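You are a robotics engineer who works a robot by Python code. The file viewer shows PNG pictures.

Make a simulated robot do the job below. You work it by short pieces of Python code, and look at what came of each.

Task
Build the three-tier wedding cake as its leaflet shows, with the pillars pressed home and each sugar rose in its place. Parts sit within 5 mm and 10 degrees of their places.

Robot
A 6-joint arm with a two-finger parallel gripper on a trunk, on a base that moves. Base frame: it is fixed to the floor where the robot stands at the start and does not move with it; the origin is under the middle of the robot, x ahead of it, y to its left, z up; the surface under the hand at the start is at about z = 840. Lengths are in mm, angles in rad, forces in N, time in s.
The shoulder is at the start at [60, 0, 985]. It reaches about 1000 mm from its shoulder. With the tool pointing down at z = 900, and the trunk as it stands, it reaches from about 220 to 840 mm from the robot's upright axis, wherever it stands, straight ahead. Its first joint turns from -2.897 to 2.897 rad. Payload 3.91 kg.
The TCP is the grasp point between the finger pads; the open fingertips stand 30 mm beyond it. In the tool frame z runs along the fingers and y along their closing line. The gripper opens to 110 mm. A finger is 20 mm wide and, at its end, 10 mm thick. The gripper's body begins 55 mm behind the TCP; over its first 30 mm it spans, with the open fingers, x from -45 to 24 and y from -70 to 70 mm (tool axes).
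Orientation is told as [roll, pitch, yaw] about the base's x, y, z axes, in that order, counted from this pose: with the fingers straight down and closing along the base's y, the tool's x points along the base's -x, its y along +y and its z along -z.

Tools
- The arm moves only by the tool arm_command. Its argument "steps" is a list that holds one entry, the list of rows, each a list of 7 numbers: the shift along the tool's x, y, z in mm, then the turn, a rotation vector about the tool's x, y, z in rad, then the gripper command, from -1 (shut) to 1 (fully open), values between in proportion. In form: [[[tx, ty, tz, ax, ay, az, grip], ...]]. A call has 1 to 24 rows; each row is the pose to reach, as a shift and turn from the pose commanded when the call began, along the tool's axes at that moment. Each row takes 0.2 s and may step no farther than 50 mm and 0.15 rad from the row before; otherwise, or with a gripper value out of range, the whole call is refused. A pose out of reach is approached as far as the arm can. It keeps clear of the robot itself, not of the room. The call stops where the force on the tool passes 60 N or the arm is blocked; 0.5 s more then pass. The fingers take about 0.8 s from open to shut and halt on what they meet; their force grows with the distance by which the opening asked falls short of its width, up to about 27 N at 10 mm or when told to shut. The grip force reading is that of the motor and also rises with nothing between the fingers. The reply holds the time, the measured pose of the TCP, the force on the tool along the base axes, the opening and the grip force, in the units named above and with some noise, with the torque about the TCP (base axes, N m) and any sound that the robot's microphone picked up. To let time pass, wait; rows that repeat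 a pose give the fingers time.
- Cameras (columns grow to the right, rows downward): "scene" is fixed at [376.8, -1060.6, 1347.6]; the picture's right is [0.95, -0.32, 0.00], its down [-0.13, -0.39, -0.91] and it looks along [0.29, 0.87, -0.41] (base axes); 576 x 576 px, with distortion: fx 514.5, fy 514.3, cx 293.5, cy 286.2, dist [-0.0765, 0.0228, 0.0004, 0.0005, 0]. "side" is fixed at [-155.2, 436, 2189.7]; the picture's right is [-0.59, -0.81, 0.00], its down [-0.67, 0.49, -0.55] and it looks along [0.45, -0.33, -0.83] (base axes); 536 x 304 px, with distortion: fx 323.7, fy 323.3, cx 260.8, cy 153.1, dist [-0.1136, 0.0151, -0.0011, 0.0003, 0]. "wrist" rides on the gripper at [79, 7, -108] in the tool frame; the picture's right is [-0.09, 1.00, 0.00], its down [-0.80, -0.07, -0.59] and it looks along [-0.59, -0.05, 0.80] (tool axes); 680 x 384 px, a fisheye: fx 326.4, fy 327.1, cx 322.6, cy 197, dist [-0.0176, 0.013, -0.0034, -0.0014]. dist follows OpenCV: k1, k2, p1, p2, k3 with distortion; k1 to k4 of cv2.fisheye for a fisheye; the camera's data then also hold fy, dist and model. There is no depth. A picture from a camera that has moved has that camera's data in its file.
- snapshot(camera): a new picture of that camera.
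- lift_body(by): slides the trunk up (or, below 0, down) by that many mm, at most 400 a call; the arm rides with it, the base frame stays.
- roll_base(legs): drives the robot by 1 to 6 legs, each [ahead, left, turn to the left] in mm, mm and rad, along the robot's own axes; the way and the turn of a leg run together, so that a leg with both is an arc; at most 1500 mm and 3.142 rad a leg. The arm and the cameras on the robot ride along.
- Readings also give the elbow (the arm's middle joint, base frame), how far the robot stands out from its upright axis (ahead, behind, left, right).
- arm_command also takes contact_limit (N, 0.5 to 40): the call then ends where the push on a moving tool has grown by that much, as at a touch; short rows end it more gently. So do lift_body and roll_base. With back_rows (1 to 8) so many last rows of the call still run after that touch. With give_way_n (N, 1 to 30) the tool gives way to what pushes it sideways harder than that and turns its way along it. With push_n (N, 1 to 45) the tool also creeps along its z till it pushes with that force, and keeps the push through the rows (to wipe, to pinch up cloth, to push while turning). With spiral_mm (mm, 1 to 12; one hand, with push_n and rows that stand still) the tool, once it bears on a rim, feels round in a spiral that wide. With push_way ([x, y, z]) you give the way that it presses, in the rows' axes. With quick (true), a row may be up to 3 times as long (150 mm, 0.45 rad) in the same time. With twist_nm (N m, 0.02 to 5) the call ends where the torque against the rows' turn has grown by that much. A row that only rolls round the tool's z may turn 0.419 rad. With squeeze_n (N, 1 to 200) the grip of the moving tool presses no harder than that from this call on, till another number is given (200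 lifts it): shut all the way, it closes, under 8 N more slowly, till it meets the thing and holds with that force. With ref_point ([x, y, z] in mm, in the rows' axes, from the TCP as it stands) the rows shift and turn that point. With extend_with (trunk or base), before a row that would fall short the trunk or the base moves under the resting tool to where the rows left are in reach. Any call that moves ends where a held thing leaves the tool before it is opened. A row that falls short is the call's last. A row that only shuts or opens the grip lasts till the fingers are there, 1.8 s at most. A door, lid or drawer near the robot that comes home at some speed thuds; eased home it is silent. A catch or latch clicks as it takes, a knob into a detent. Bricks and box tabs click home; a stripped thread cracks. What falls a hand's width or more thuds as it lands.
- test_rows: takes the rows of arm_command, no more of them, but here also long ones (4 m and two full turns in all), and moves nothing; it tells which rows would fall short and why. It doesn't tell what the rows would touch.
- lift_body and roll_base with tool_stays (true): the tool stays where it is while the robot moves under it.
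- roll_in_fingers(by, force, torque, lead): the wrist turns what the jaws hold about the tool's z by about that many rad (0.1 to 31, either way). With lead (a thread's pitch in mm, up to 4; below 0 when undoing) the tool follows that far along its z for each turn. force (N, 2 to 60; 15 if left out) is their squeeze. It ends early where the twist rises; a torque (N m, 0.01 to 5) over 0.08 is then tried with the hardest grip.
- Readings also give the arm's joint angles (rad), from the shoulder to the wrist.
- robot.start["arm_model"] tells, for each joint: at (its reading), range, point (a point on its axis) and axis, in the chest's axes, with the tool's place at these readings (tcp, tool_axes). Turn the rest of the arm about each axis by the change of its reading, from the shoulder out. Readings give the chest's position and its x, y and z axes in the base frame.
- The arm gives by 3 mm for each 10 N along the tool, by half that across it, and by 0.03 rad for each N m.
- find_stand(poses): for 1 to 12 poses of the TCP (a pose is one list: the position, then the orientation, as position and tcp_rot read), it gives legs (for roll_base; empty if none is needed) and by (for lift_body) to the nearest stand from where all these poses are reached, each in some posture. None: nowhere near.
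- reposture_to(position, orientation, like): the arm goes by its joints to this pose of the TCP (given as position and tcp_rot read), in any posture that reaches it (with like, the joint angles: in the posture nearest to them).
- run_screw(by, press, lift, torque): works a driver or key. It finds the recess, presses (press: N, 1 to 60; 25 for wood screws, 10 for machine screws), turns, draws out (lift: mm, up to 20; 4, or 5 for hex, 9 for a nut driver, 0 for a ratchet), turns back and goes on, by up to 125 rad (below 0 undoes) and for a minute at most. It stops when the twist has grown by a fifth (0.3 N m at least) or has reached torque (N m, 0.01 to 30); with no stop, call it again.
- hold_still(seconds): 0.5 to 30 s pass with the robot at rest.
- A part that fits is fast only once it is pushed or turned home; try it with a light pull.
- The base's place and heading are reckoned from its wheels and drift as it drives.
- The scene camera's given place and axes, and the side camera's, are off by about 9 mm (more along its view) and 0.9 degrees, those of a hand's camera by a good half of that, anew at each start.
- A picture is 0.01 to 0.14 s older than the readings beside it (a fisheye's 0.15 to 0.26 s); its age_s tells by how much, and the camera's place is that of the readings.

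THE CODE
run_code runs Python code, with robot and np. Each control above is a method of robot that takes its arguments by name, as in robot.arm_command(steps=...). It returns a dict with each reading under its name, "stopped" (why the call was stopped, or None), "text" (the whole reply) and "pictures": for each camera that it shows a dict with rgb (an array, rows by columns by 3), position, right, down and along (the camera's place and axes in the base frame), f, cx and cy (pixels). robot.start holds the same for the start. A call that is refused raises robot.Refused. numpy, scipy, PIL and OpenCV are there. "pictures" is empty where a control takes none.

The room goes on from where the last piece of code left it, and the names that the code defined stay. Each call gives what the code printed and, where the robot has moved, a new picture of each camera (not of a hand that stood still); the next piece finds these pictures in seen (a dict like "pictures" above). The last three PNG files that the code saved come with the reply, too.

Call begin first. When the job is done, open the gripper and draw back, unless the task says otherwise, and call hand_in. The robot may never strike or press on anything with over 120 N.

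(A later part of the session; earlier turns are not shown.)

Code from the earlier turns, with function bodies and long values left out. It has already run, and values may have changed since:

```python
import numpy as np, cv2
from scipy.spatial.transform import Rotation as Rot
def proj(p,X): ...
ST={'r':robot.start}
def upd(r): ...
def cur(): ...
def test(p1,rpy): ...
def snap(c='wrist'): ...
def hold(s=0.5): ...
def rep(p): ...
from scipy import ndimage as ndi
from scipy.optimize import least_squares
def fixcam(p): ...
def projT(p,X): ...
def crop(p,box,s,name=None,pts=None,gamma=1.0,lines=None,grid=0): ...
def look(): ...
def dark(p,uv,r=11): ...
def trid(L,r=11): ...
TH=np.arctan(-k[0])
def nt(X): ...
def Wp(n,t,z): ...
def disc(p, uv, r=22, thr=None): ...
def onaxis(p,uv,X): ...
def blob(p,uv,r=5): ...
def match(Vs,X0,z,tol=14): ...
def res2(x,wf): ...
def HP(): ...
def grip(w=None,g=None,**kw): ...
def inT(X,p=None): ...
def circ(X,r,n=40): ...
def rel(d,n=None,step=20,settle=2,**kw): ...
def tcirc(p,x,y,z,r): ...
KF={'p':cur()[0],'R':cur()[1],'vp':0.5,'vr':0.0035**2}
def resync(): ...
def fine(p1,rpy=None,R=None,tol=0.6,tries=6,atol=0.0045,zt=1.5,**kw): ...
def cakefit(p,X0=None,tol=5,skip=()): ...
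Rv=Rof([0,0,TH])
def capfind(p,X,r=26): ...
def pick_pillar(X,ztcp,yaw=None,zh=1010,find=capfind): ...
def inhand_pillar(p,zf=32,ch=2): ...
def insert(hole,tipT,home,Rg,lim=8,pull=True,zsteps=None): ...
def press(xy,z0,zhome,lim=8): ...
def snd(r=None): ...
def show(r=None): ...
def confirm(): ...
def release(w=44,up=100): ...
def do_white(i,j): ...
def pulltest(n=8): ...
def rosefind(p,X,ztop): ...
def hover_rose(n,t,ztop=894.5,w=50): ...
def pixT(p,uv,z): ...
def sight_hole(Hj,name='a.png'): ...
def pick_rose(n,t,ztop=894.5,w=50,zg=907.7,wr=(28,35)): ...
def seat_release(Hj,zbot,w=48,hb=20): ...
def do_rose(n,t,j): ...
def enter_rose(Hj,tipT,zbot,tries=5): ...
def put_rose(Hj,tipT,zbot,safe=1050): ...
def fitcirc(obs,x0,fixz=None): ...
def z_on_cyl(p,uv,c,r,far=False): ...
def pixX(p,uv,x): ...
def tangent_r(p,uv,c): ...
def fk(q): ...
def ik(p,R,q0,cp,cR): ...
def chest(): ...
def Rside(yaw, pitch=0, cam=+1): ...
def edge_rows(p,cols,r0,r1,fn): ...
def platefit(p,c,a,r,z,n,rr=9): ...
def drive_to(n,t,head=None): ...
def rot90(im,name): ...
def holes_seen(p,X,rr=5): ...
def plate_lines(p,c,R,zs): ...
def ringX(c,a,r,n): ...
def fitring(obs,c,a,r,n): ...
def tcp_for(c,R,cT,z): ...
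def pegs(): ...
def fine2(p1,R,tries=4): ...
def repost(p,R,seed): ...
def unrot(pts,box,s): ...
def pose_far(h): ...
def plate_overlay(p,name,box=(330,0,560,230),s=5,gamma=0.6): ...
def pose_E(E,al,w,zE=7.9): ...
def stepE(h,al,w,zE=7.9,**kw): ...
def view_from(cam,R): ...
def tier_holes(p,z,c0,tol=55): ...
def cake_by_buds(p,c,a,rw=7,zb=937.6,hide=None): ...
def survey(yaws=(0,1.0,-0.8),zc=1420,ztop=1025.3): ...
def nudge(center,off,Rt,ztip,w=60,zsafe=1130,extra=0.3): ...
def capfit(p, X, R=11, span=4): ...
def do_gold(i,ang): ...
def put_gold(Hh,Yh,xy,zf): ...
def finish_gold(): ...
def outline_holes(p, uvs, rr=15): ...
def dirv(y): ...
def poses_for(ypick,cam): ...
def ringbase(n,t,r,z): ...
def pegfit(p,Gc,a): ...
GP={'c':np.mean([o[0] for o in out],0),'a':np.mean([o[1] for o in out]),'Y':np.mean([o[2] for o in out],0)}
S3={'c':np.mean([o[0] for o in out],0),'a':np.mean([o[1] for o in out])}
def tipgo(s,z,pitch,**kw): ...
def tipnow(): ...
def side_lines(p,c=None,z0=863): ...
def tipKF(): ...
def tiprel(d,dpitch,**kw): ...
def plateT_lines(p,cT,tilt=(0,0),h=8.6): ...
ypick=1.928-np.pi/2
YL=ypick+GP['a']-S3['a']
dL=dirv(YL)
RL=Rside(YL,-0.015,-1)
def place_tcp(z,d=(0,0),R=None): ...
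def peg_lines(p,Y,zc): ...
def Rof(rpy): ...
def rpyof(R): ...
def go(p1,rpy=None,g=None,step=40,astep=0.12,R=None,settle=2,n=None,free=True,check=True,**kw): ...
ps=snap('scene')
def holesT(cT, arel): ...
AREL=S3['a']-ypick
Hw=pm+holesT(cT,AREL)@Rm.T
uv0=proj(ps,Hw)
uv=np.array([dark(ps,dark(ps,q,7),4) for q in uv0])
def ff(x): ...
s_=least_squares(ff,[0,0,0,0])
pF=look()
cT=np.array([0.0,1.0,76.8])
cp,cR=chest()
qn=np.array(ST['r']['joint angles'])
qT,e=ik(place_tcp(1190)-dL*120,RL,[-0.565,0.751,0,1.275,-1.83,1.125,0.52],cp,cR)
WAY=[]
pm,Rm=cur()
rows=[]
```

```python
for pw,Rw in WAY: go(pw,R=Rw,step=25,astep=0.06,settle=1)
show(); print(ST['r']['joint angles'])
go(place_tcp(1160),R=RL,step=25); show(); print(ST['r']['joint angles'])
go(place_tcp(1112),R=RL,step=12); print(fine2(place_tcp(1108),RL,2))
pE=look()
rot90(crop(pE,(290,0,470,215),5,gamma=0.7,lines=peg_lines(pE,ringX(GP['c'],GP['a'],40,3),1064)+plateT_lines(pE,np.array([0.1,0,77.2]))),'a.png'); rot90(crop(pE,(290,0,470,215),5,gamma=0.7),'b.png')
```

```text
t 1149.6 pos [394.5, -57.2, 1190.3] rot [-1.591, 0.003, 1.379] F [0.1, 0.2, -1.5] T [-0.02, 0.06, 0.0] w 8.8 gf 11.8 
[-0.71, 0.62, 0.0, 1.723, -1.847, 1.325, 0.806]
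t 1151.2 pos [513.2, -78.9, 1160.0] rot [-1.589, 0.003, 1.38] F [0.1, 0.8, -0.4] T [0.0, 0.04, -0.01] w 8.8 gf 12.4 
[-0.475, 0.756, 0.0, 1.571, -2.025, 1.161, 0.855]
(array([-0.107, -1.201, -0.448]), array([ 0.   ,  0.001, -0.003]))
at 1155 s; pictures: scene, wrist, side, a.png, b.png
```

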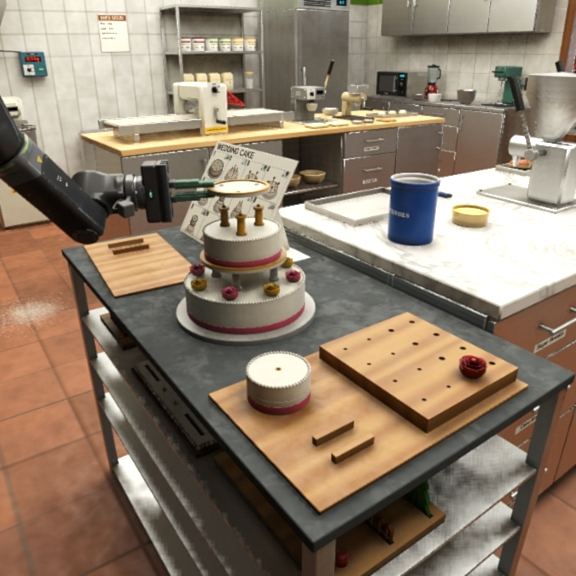

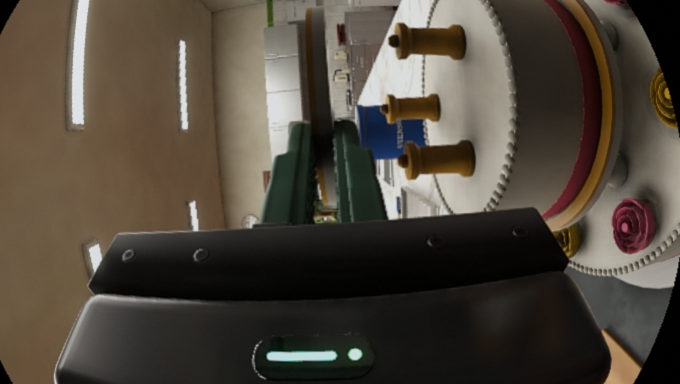

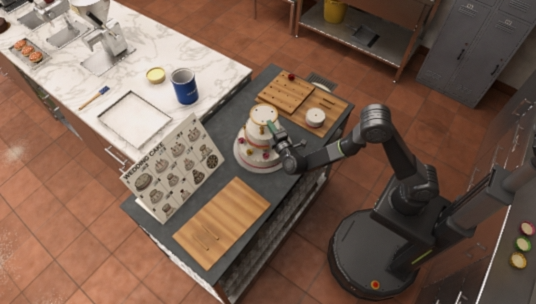

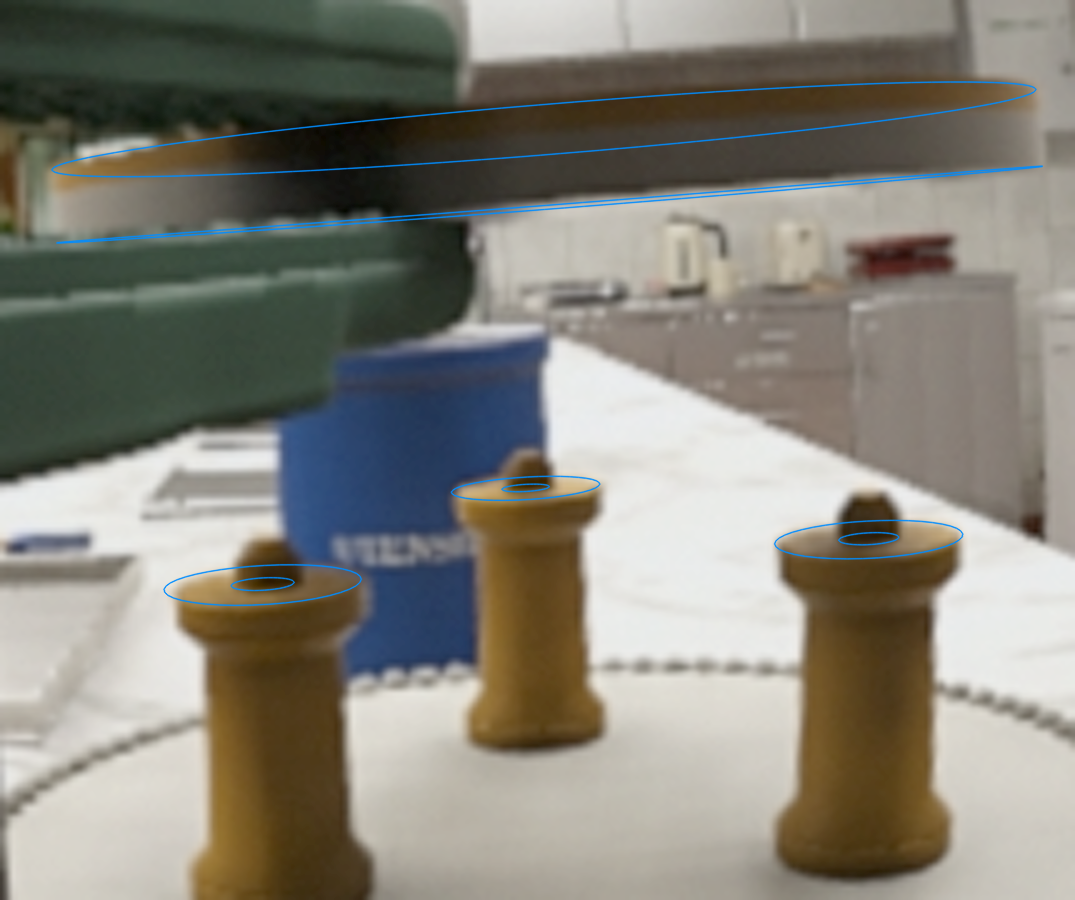

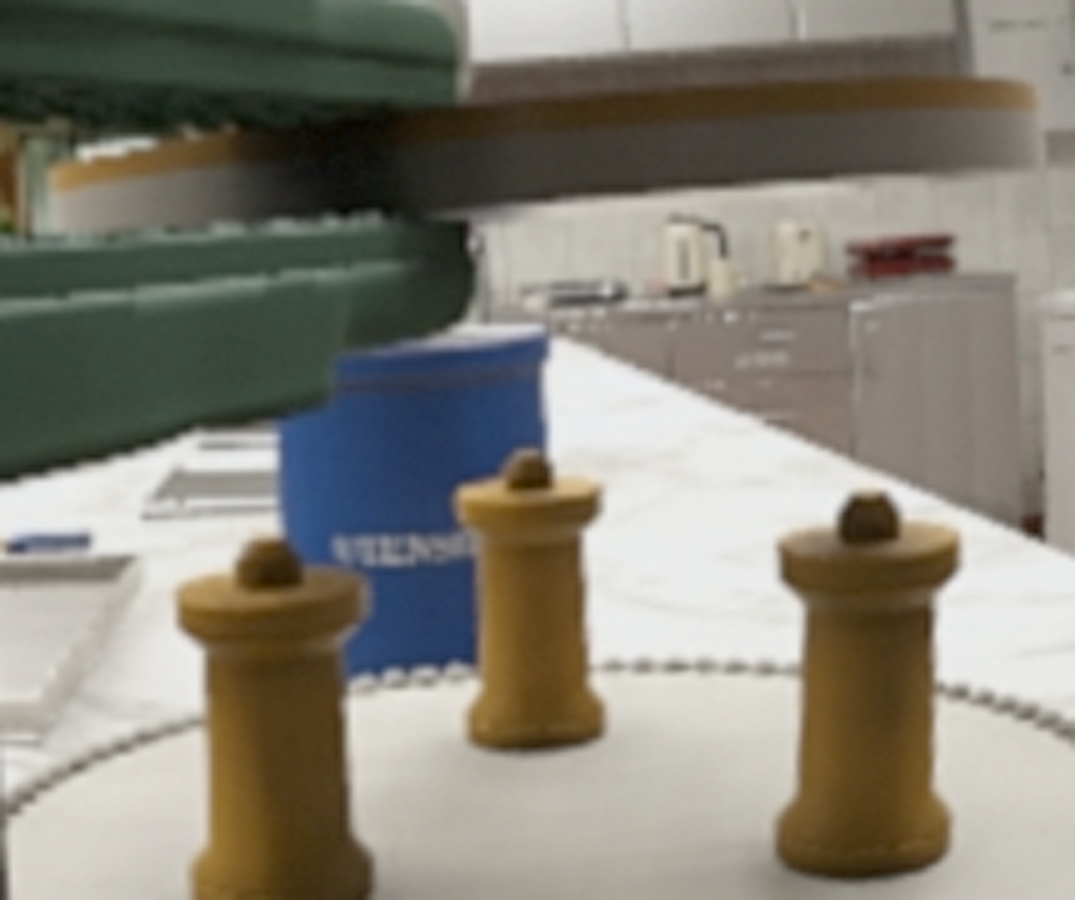

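```python
def pillar_bearings(p,c,a,zs=(1040,1044,1048)):
    # find both silhouette edges of each shaft by yellow saturation
    im=cv2.GaussianBlur(p['rgb'].astype(np.float32),(0,0),0.5); ye=(im[...,0]+im[...,1])/2-im[...,2]
    res=[]
    for x in ringX(c,a,40,3):
        v=(x-p['position'])*[1,1,0]; D=np.linalg.norm(v); v/=D; l=np.cross([0,0,1],v); e=[]
        for z in zs:
            ss=np.arange(-13,13.01,0.1); q=proj(p,np.array([[x[0],x[1],z]])+ss[:,None]*l)
            col=np.stack([ndi.map_coordinates(im[...,k],[q[:,1],q[:,0]],order=1) for k in range(3)],1)
            b=col[:,2]; gr=np.gradient(b)
            i0=np.argmin(gr[20:90])+20; i1=np.argmax(gr[170:240])+170
            def cen(i):
                w=np.abs(gr[i-8:i+9]); return (w*ss[i-8:i+9]).sum()/w.sum()
            e.append((cen(i0),cen(i1)))
        e=np.array(e); res.append((x+l*np.median(e.mean(1)),v,l,np.median(e[:,1]-e[:,0]),e.mean(1).round(2)))
    return res
def ring_from_bearings(res,c,a,r):
    f=lambda x:[(y-b[0])@b[2] for y,b in zip(ringX([x[0],x[1],c[2]],x[2],r,3),res)]
    s=least_squares(lambda x:np.r_[f(x),(x[2]-a)*30],[c[0],c[1],a]); return np.array([s.x[0],s.x[1],c[2]]),s.x[2],s.fun
def report(p):
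    res=pillar_bearings(p,GP['c'],GP['a'],zs=(1037,1040,1043))
    print([(b[3].round(1),b[4]) for b in res])
    for r_ in (39.5,40):
        c,a,f=ring_from_bearings(res,GP['c'],GP['a'],r_)
        e=p['R'].T@(c-p['tcp']); print(r_,'world',(c-GP['c'])[:2].round(2),'tool x,z',e[[0,2]].round(2),'yaw',np.degrees(a).round(2),f.round(2))
report(pE)
print(fine2(place_tcp(1088),RL,1)); pG=look(); report(pG)
print(fine2(place_tcp(1082),RL,1)); pH=look(); report(pH)
rot90(crop(pH,(290,0,470,215),5,gamma=0.7,lines=peg_lines(pH,ringX(GP['c'],GP['a'],40,3),1064)+plateT_lines(pH,np.array([0.1,0,77.2]))),'a.png'); rot90(crop(pH,(290,0,470,215),5,gamma=0.7),'b.png')
```

```text
[(np.float64(15.6), array([ 0.14, -0.97, -0.93])), (np.float64(15.9), array([-0.93, -0.92, -0.91])), (np.float64(16.1), array([-0.04, -0.22, -0.03]))]
39.5 world [ 0.09 -0.61] tool x,z [-0.87 76.27] yaw 15.43 [ 0.08 -0.05 -0.04 -0.15]
40 world [ 2.56 -0.17] tool x,z [-1.79 78.61] yaw 15.43 [ 0.08 -0.05 -0.04 -0.15]
(array([ 0.193,  1.099, -0.748]), array([ 0.   ,  0.001, -0.003]))
[(np.float64(14.9), array([-0.  , -0.03,  0.89])), (np.float64(15.8), array([0.18, 0.22, 0.11])), (np.float64(16.2), array([0.99, 0.76, 0.95]))]
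39.5 world [-0.32  0.36] tool x,z [ 0.57 76.12] yaw 15.33 [ 0.11 -0.06 -0.05 -0.2 ]
40 world [2.14 0.77] tool x,z [-0.31 78.46] yaw 15.33 [ 0.11 -0.06 -0.05 -0.2 ]
(array([ 1.393, -0.601,  1.052]), array([ 0.   ,  0.001, -0.003]))
[(np.float64(15.5), array([-0.83, -0.44, -0.64])), (np.float64(15.8), array([-0.89, -0.78, -0.89])), (np.float64(15.9), array([0.15, 0.28, 0.41]))]
39.5 world [ 0.75 -0.28] tool x,z [-0.44 75.84] yaw 15.52 [ 0.06 -0.03 -0.02 -0.1 ]
40 world [3.2  0.15] tool x,z [-1.34 78.17] yaw 15.52 [ 0.06 -0.03 -0.02 -0.1 ]
at 1159 s; pictures: scene, wrist, side, a.png, b.png
```

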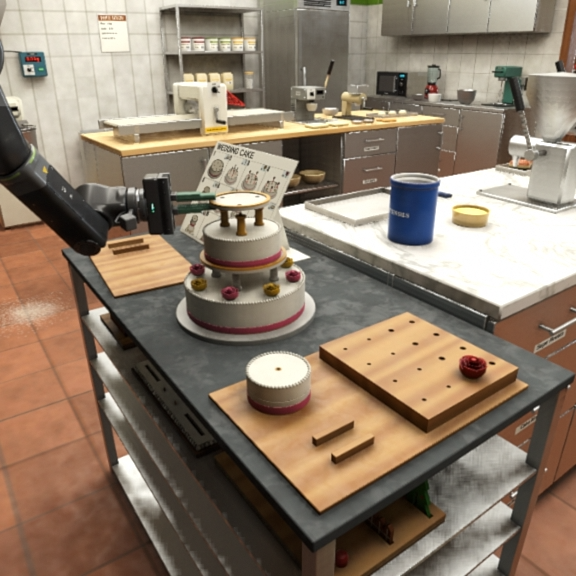

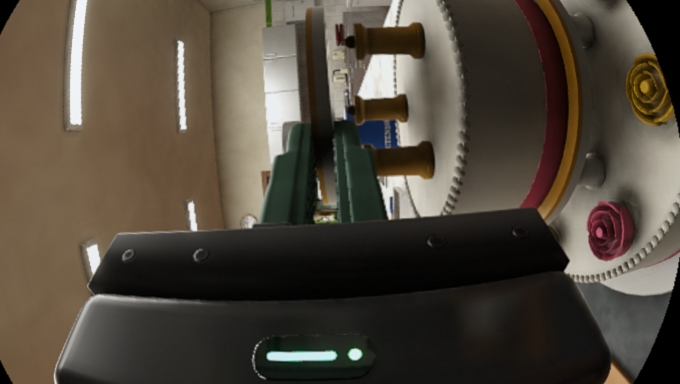

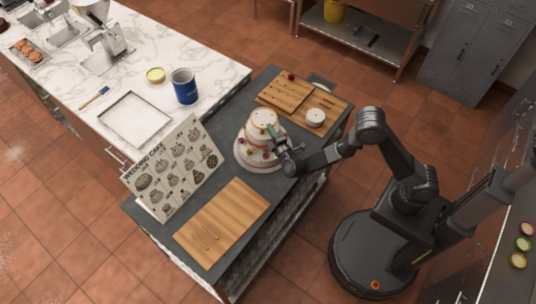

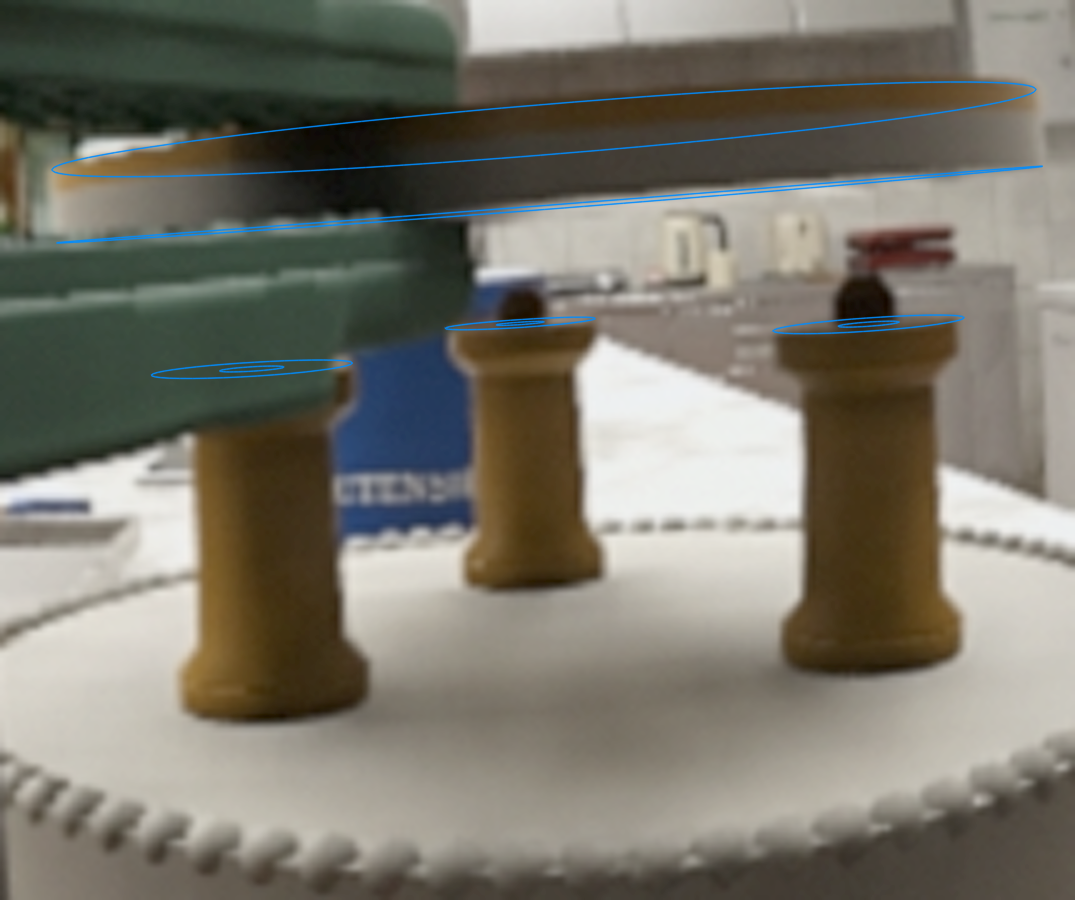

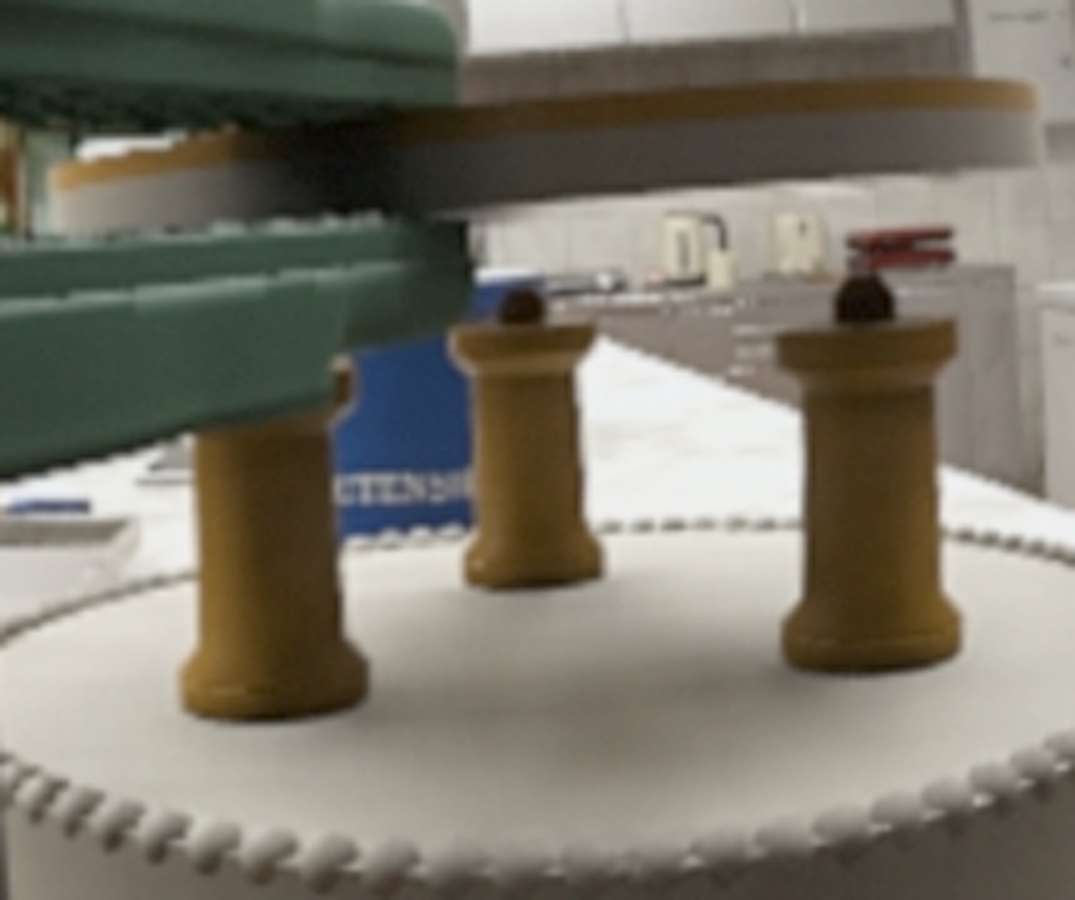

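```python
GP2=GP['c']+np.array([0.9,0.1,0]); RL=Rside(YL-0.003,-0.012,-1)
d_=(GP2-GP['c'])[:2]
go(place_tcp(1077,d_),R=RL,step=2,contact_limit=3); show()
r=go(place_tcp(1066,d_),step=0.8,contact_limit=3,free=False); show(); snd(); hold(); print(ST['r']['mean force'],ST['r']['wrist_torque'], cur()[0]+cur()[1]@cT-GP2)
pI=look(); rot90(crop(pI,(290,0,470,215),5,gamma=0.7),'a.png')
ps=snap('scene'); crop(ps,(170,170,310,290),7,'b.png')
```

```text
t 1160.4 pos [514.0, -80.5, 1076.2] rot [-1.585, 0.0, 1.373] F [0.2, 0.0, -0.1] T [-0.02, 0.03, -0.03] w 8.8 gf 12.0 
STOPPED stopped in row 15: the force on the tool changed by as much as was asked; the commanded pose now lies on the row's line, as far along as the tool got
t 1164.0 pos [514.9, -79.3, 1067.8] rot [-1.585, -0.002, 1.373] F [-0.1, 0.5, 0.9] T [0.03, 0.03, 0.01] w 8.8 gf 12.0 STOP
[0.04, -0.49, 0.64] [0.06, 0.01, 0.0] [ 0.744 -0.749  2.991]
at 1165 s; pictures: scene, wrist, side, a.png, b.png
```

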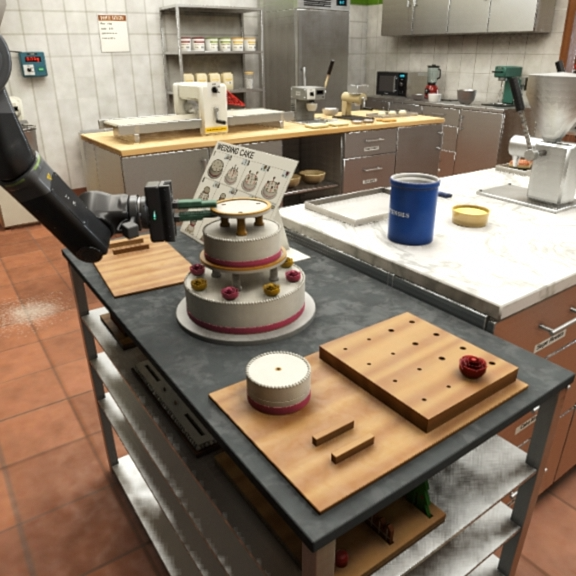

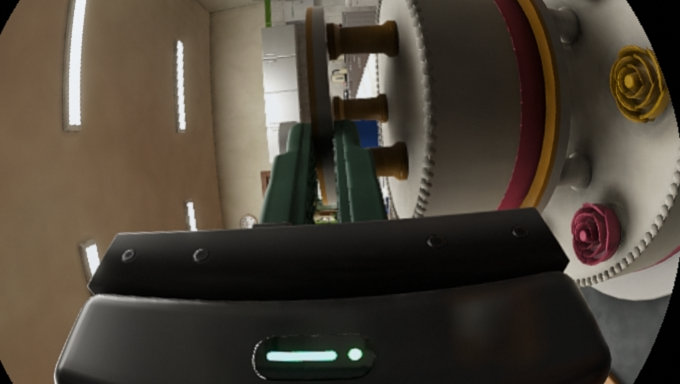

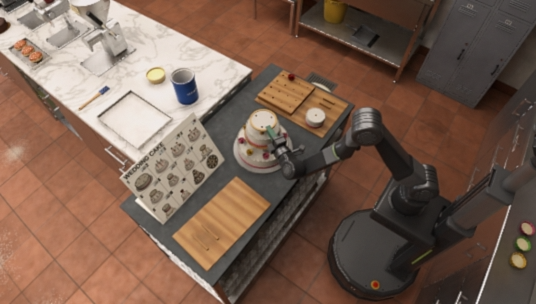

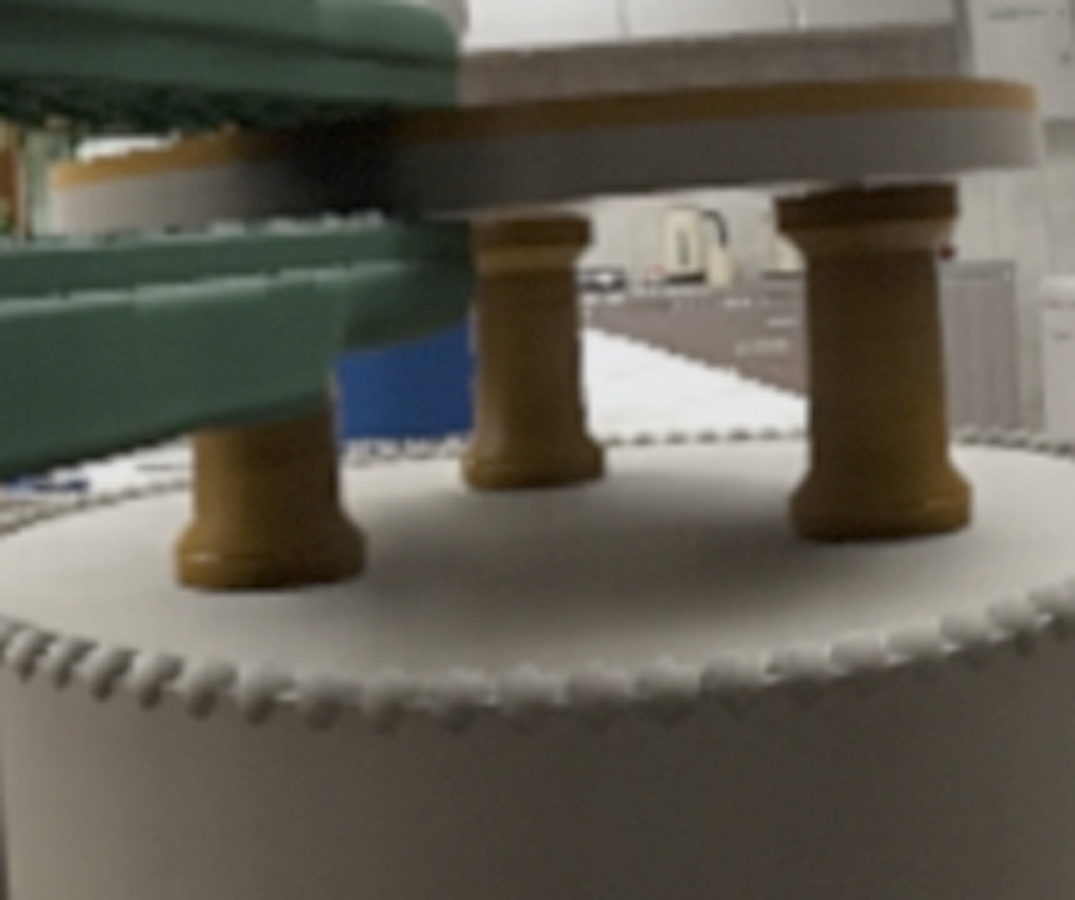

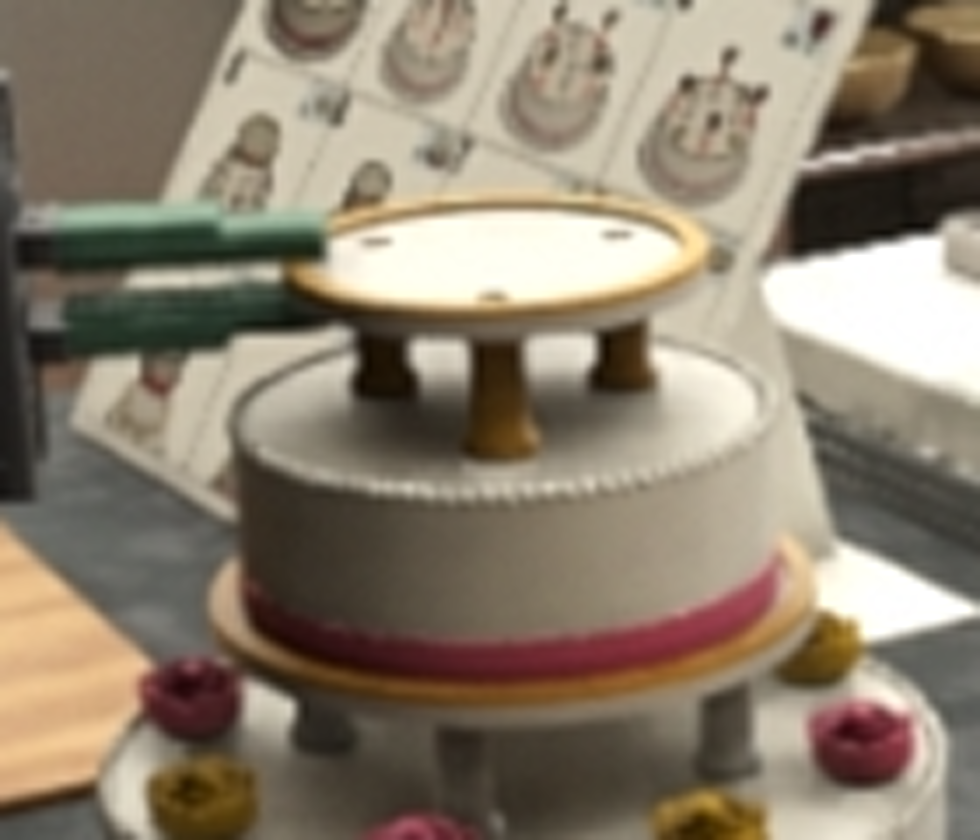

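```python
grip(19); hold(); show(); resync()
p=look(); rot90(crop(p,(290,0,470,215),5,gamma=0.7),'a.png')
r=go(KF['p']-dL*30,step=4,contact_limit=3); show()
p=look(); rot90(crop(p,(290,0,470,215),5,gamma=0.7),'b.png')
```

```text
t 1166.2 pos [514.5, -79.2, 1067.8] rot [-1.585, 0.0, 1.373] F [-0.1, 0.2, 0.1] T [0.0, -0.03, -0.02] w 18.6 gf 0.1 
t 1168.9 pos [486.0, -71.1, 1067.1] rot [-1.585, 0.0, 1.373] F [-0.1, 0.7, 0.5] T [0.0, 0.02, 0.01] w 18.6 gf 0.1
at 1169 s; pictures: scene, wrist, side, a.png, b.png
```

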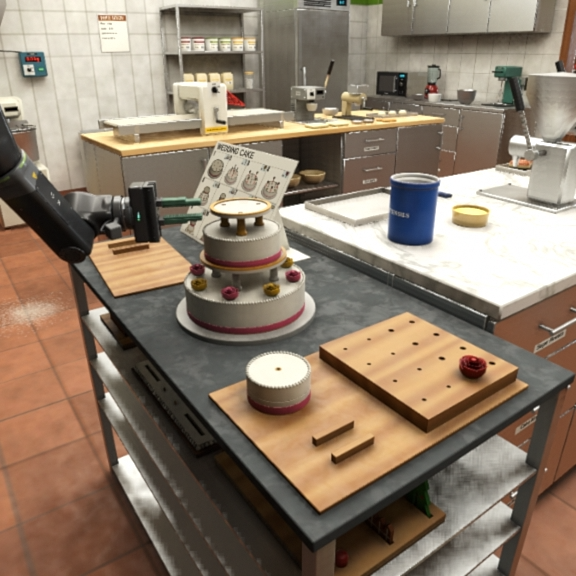

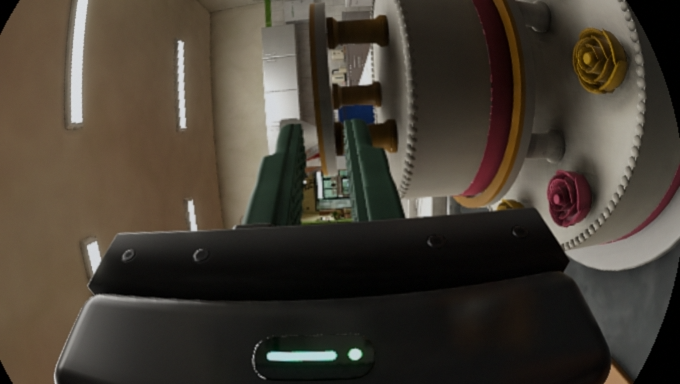

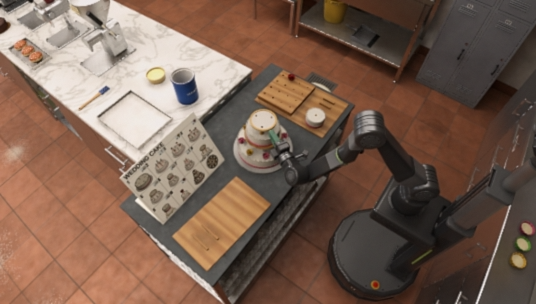

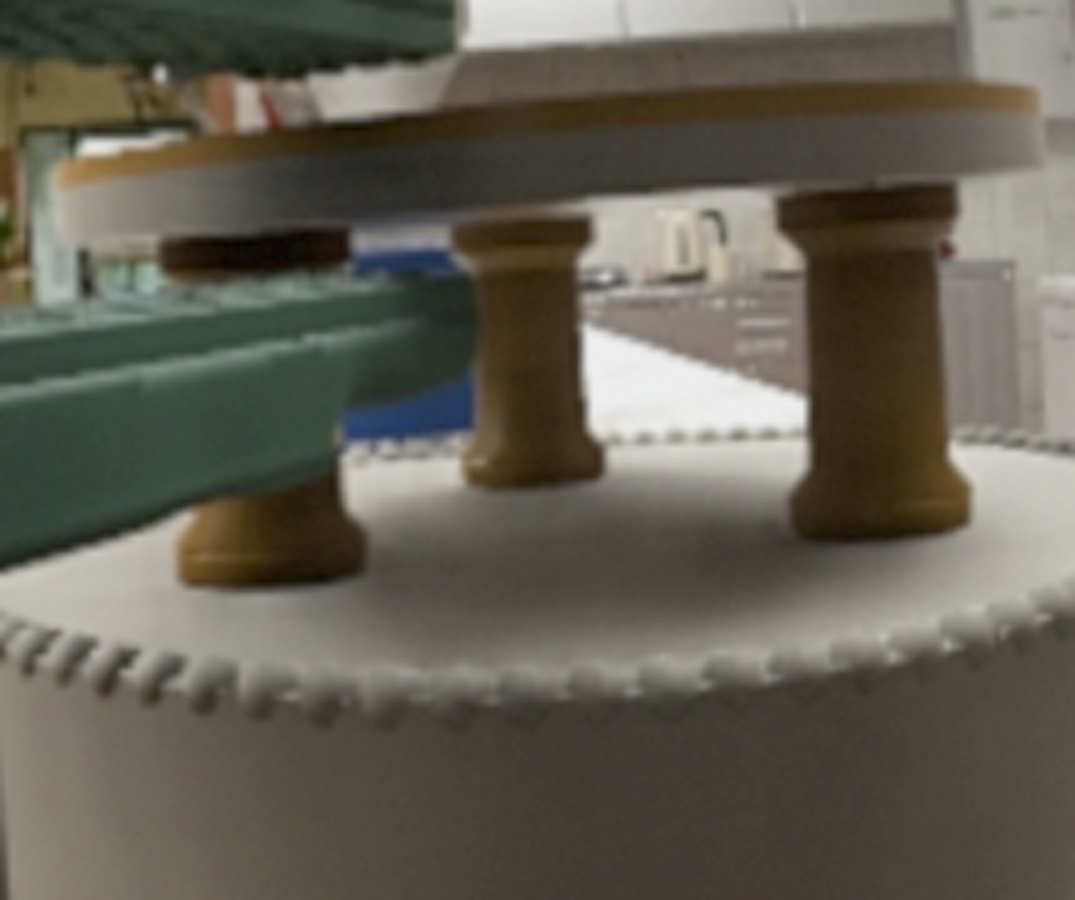

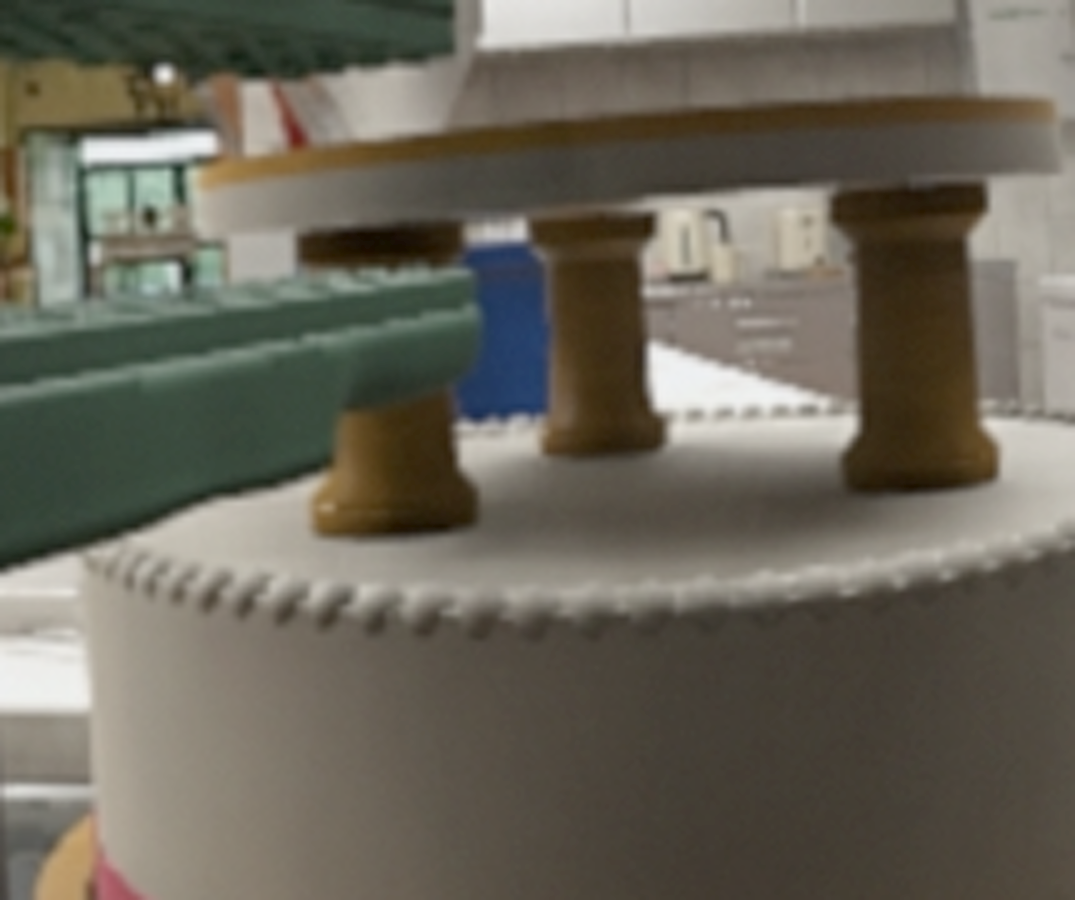

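```python
go(KF['p']-dL*100,step=25)
go(KF['p']+[0,0,150],step=30); show()
cp,cR=chest(); qn=np.array(ST['r']['joint angles'])
qT,e=ik(Wp(210,-400,1230),Rv,[0,0.3,0,1.3,0,1.5,0],cp,cR); print(qn,qT,e)
WAY=[]
for f_ in np.linspace(0,1,9)[1:]:
    pl,Rl,_=fk(qn+(qT-qn)*f_); pw=cp+cR@pl; Rw=cR@Rl; WAY.append((pw,Rw)); print(nt(pw).round(),Rw[:,2].round(2))
pm,Rm=cur(); rows=[]
for pw,Rw in WAY: rows.append([*map(float,Rm.T@(pw-pm)),*map(float,Rot.from_matrix(Rm.T@Rw).as_rotvec()),0.])
txt=robot.test_rows(steps=[rows])['text']; print(txt)
assert 'every row' in txt and min(w[0][2] for w in WAY)>1170
for pw,Rw in WAY: go(pw,R=Rw,step=40,astep=0.1,settle=1,g=1.0)
go(Wp(210,-400,1230),R=Rv); show(); print(ST['r']['joint angles'])
```

```text
t 1172.5 pos [385.9, -54.4, 1219.3] rot [-1.585, 0.0, 1.373] F [-0.1, -0.6, -0.6] T [0.0, 0.0, 0.05] w 18.6 gf 0.1 
[-0.735  0.571  0.     1.696 -1.799  1.323  0.728] [-0.169  0.15   0.     1.41   0.001  1.581  0.167] 1.8111996649191572e-13
[ 354. -242. 1229.] [ 0.9  -0.41 -0.12]
[ 343. -307. 1231.] [ 0.78 -0.56 -0.28]
[ 323. -358. 1227.] [ 0.63 -0.64 -0.45]
[ 298. -394. 1221.] [ 0.46 -0.63 -0.62]
[ 272. -414. 1215.] [ 0.31 -0.55 -0.77]
[ 247. -420. 1213.] [ 0.17 -0.41 -0.9 ]
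[ 227. -414. 1217.] [ 0.07 -0.22 -0.97]
[ 210. -400. 1230.] [-0. -0. -1.]
every row is in reach
t 1182.5 pos [319.9, -320.2, 1229.7] rot [0.0, 0.0, 0.304] F [0.6, -0.2, -0.1] T [-0.01, 0.02, -0.04] w 109.8 gf 0.0 
[-0.171, 0.15, 0.0, 1.414, 0.0, 1.58, 0.168]
at 1183 s; pictures: scene, wrist, side
```

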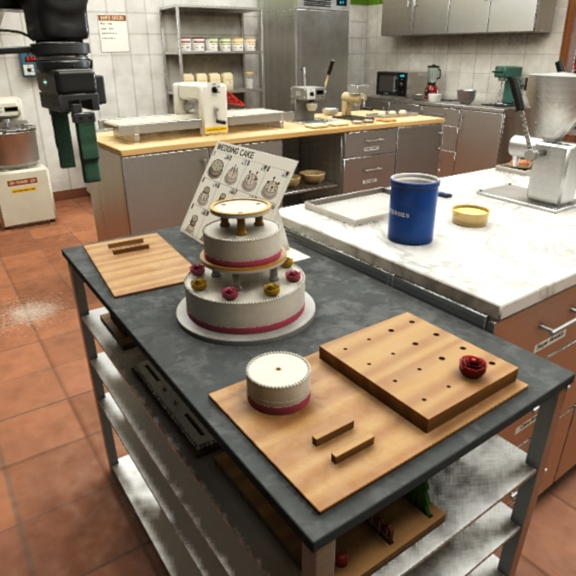

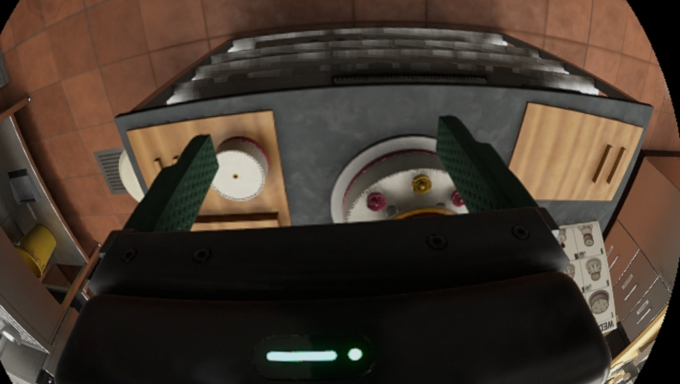

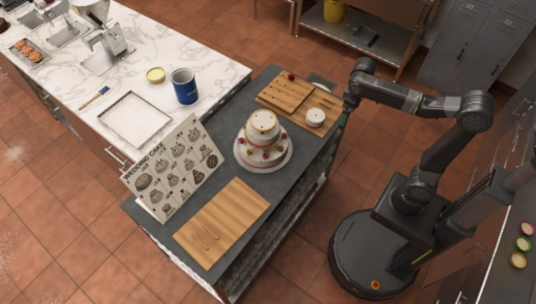

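```python
upd(robot.lift_body(by=65)); resync()
drive_to(-45,-505); show(); print(ST['r']['joint angles'])
go(Wp(505,-264,1230),R=Rv); fine(Wp(508,-264,1175),R=Rv,tries=2)
pA=look(); show()
a_=np.linspace(0,2*np.pi,90)
def circ3(c,r,z): return np.c_[c[0]+r*np.cos(a_),c[1]+r*np.sin(a_),np.full(len(a_),z)]
crop(pA,(200,0,450,210),4,'a.png',lines=[proj(pA,circ3(GP['c'],r,1072.5)) for r in (53,60)],grid=20)
```

```text
base [ -52.979 -501.798    0.   ] 0.3 None
t 1186.0 pos [520.7, -365.0, 1294.1] rot [0.0, 0.002, 0.304] F [0.3, -0.2, -0.7] T [0.0, -0.03, 0.03] w 109.8 gf 0.2 
[-0.169, 0.15, 0.0, 1.403, 0.0, 1.59, 0.168]
t 1190.7 pos [563.9, -99.7, 1174.5] rot [-0.001, 0.003, 0.304] F [-0.5, -0.2, -0.2] T [-0.03, 0.0, -0.02] w 109.8 gf 0.0
at 1191 s; pictures: scene, wrist, side, a.png
```

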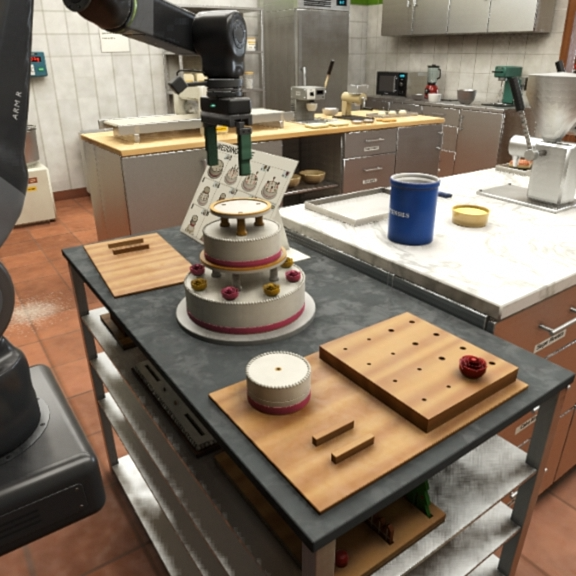

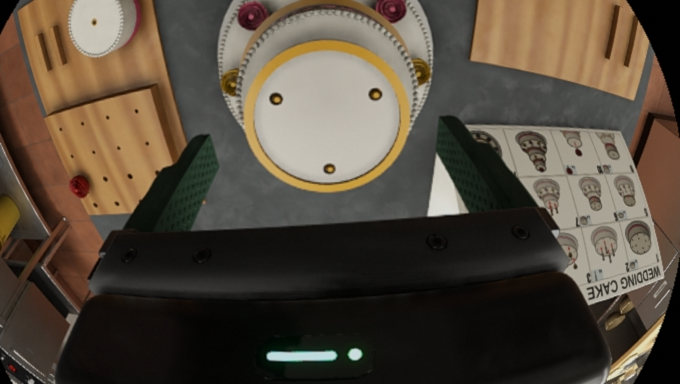

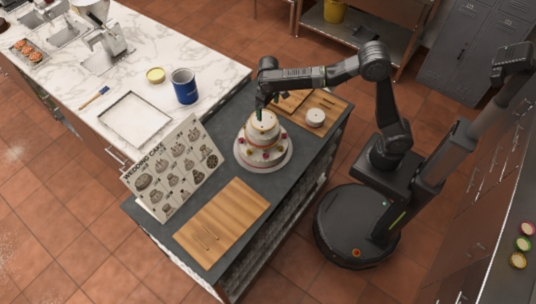

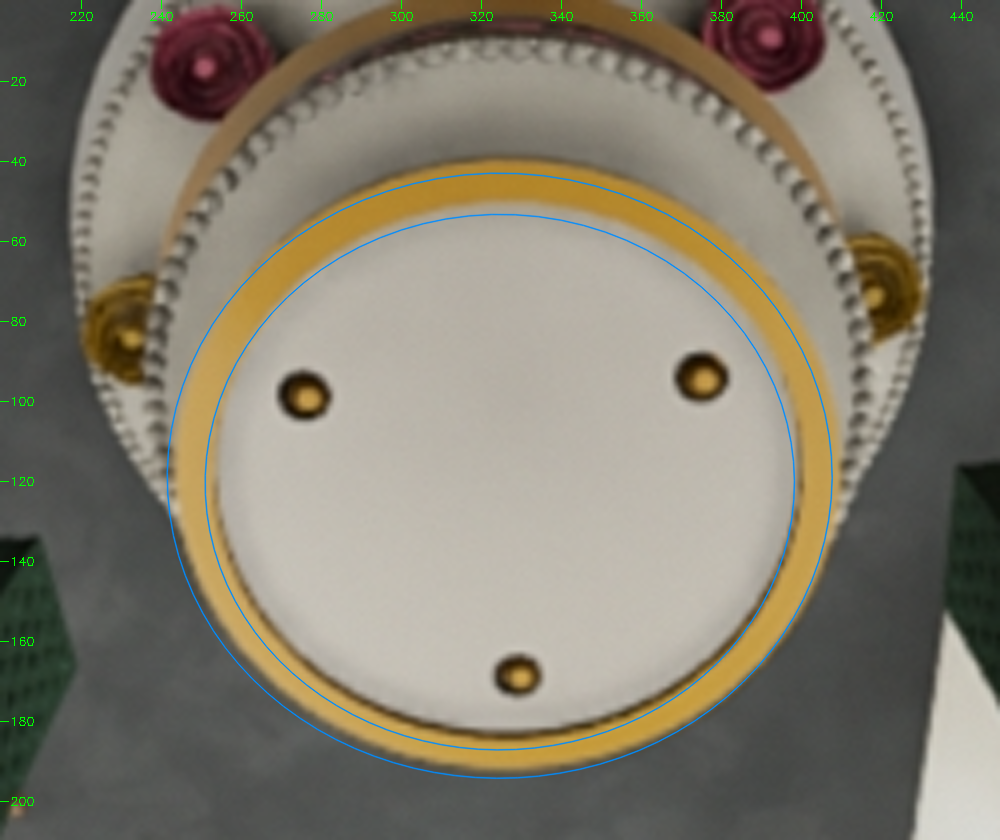

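```python
def circle_fit(p,c,z,radii,span=4,arc=None,zspan=0,feat=None):
    im=cv2.GaussianBlur(p['rgb'].astype(np.float32),(0,0),0.6)
    aa=np.linspace(0,2*np.pi,120,endpoint=False) if arc is None else arc
    u=np.c_[np.cos(aa),np.sin(aa),0*aa]
    def samp(P_): q=proj(p,P_); return np.stack([ndi.map_coordinates(im[...,k],[q[:,1],q[:,0]],order=1) for k in range(3)],1)
    def score(x):
        cc=np.array([c[0]+x[0],c[1]+x[1],z+x[2]])
        return sum(np.sqrt(np.linalg.norm(samp(cc+(r-0.6)*u)-samp(cc+(r+0.6)*u),axis=1)).mean() for r in radii)
    best=max((score((i,j,0)),i,j) for i in np.arange(-span,span+.1,0.7) for j in np.arange(-span,span+.1,0.7))
    from scipy.optimize import minimize
    if zspan: s=minimize(lambda x:-score(x),[best[1],best[2],0],method='Nelder-Mead',options=dict(xatol=0.02,initial_simplex=np.array([best[1],best[2],0])+np.r_[np.zeros((1,3)),np.diag([0.5,0.5,1.5])])); x=s.x
    else: s=minimize(lambda x:-score([*x,0]),best[1:],method='Nelder-Mead',options=dict(xatol=0.02,initial_simplex=np.array(best[1:])+np.r_[np.zeros((1,2)),np.diag([0.5,0.5])])); x=[*s.x,0]
    return np.array([c[0]+x[0],c[1]+x[1],z+x[2]]),-s.fun
OUT=[]
for d in (None,[520,-264,1150],[512,-258,1160]):
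    if d: go(Wp(*d),R=Rv); pA=look()
    c1,s1=circle_fit(pA,GP['c'],1072.4,(53,60)); c2,s2=circle_fit(pA,c1,1072.4,(53,60),span=1,zspan=1); print(nt(c1),round(s1,1),nt(c2),round(s2,1)); OUT.append(c1)
SP=np.mean(OUT,0); print('small plate',nt(SP))
crop(pA,(200,0,450,210),4,'a.png',lines=[proj(pA,circ3(c1,r,1072.4)) for r in (53,60)],grid=20)
go(Wp(480,-300,1200),R=Rv); go(Wp(400,-562,1200),R=Rv); go(Wp(398,-562,1000),R=Rv); fine(Wp(398,-562,985),R=Rv,tries=1)
pT=look(); TT0=Wp(411,-561,894)
crop(pT,(200,0,450,210),4,'b.png',lines=[proj(pT,circ3(TT0,50,894)),proj(pT,circ3(TT0,3,894))],grid=20)
```

```text
[ 531.694 -263.673 1072.4  ] 14.3 [ 531.805 -263.712 1072.201] 14.3
[ 530.564 -264.486 1072.4  ] 15.0 [ 530.881 -264.507 1071.778] 15.2
[ 531.759 -264.46  1072.4  ] 14.3 [ 531.614 -264.431 1072.671] 14.3
small plate [ 531.339 -264.206 1072.4  ]
at 1201 s; pictures: scene, wrist, side, a.png, b.png
```

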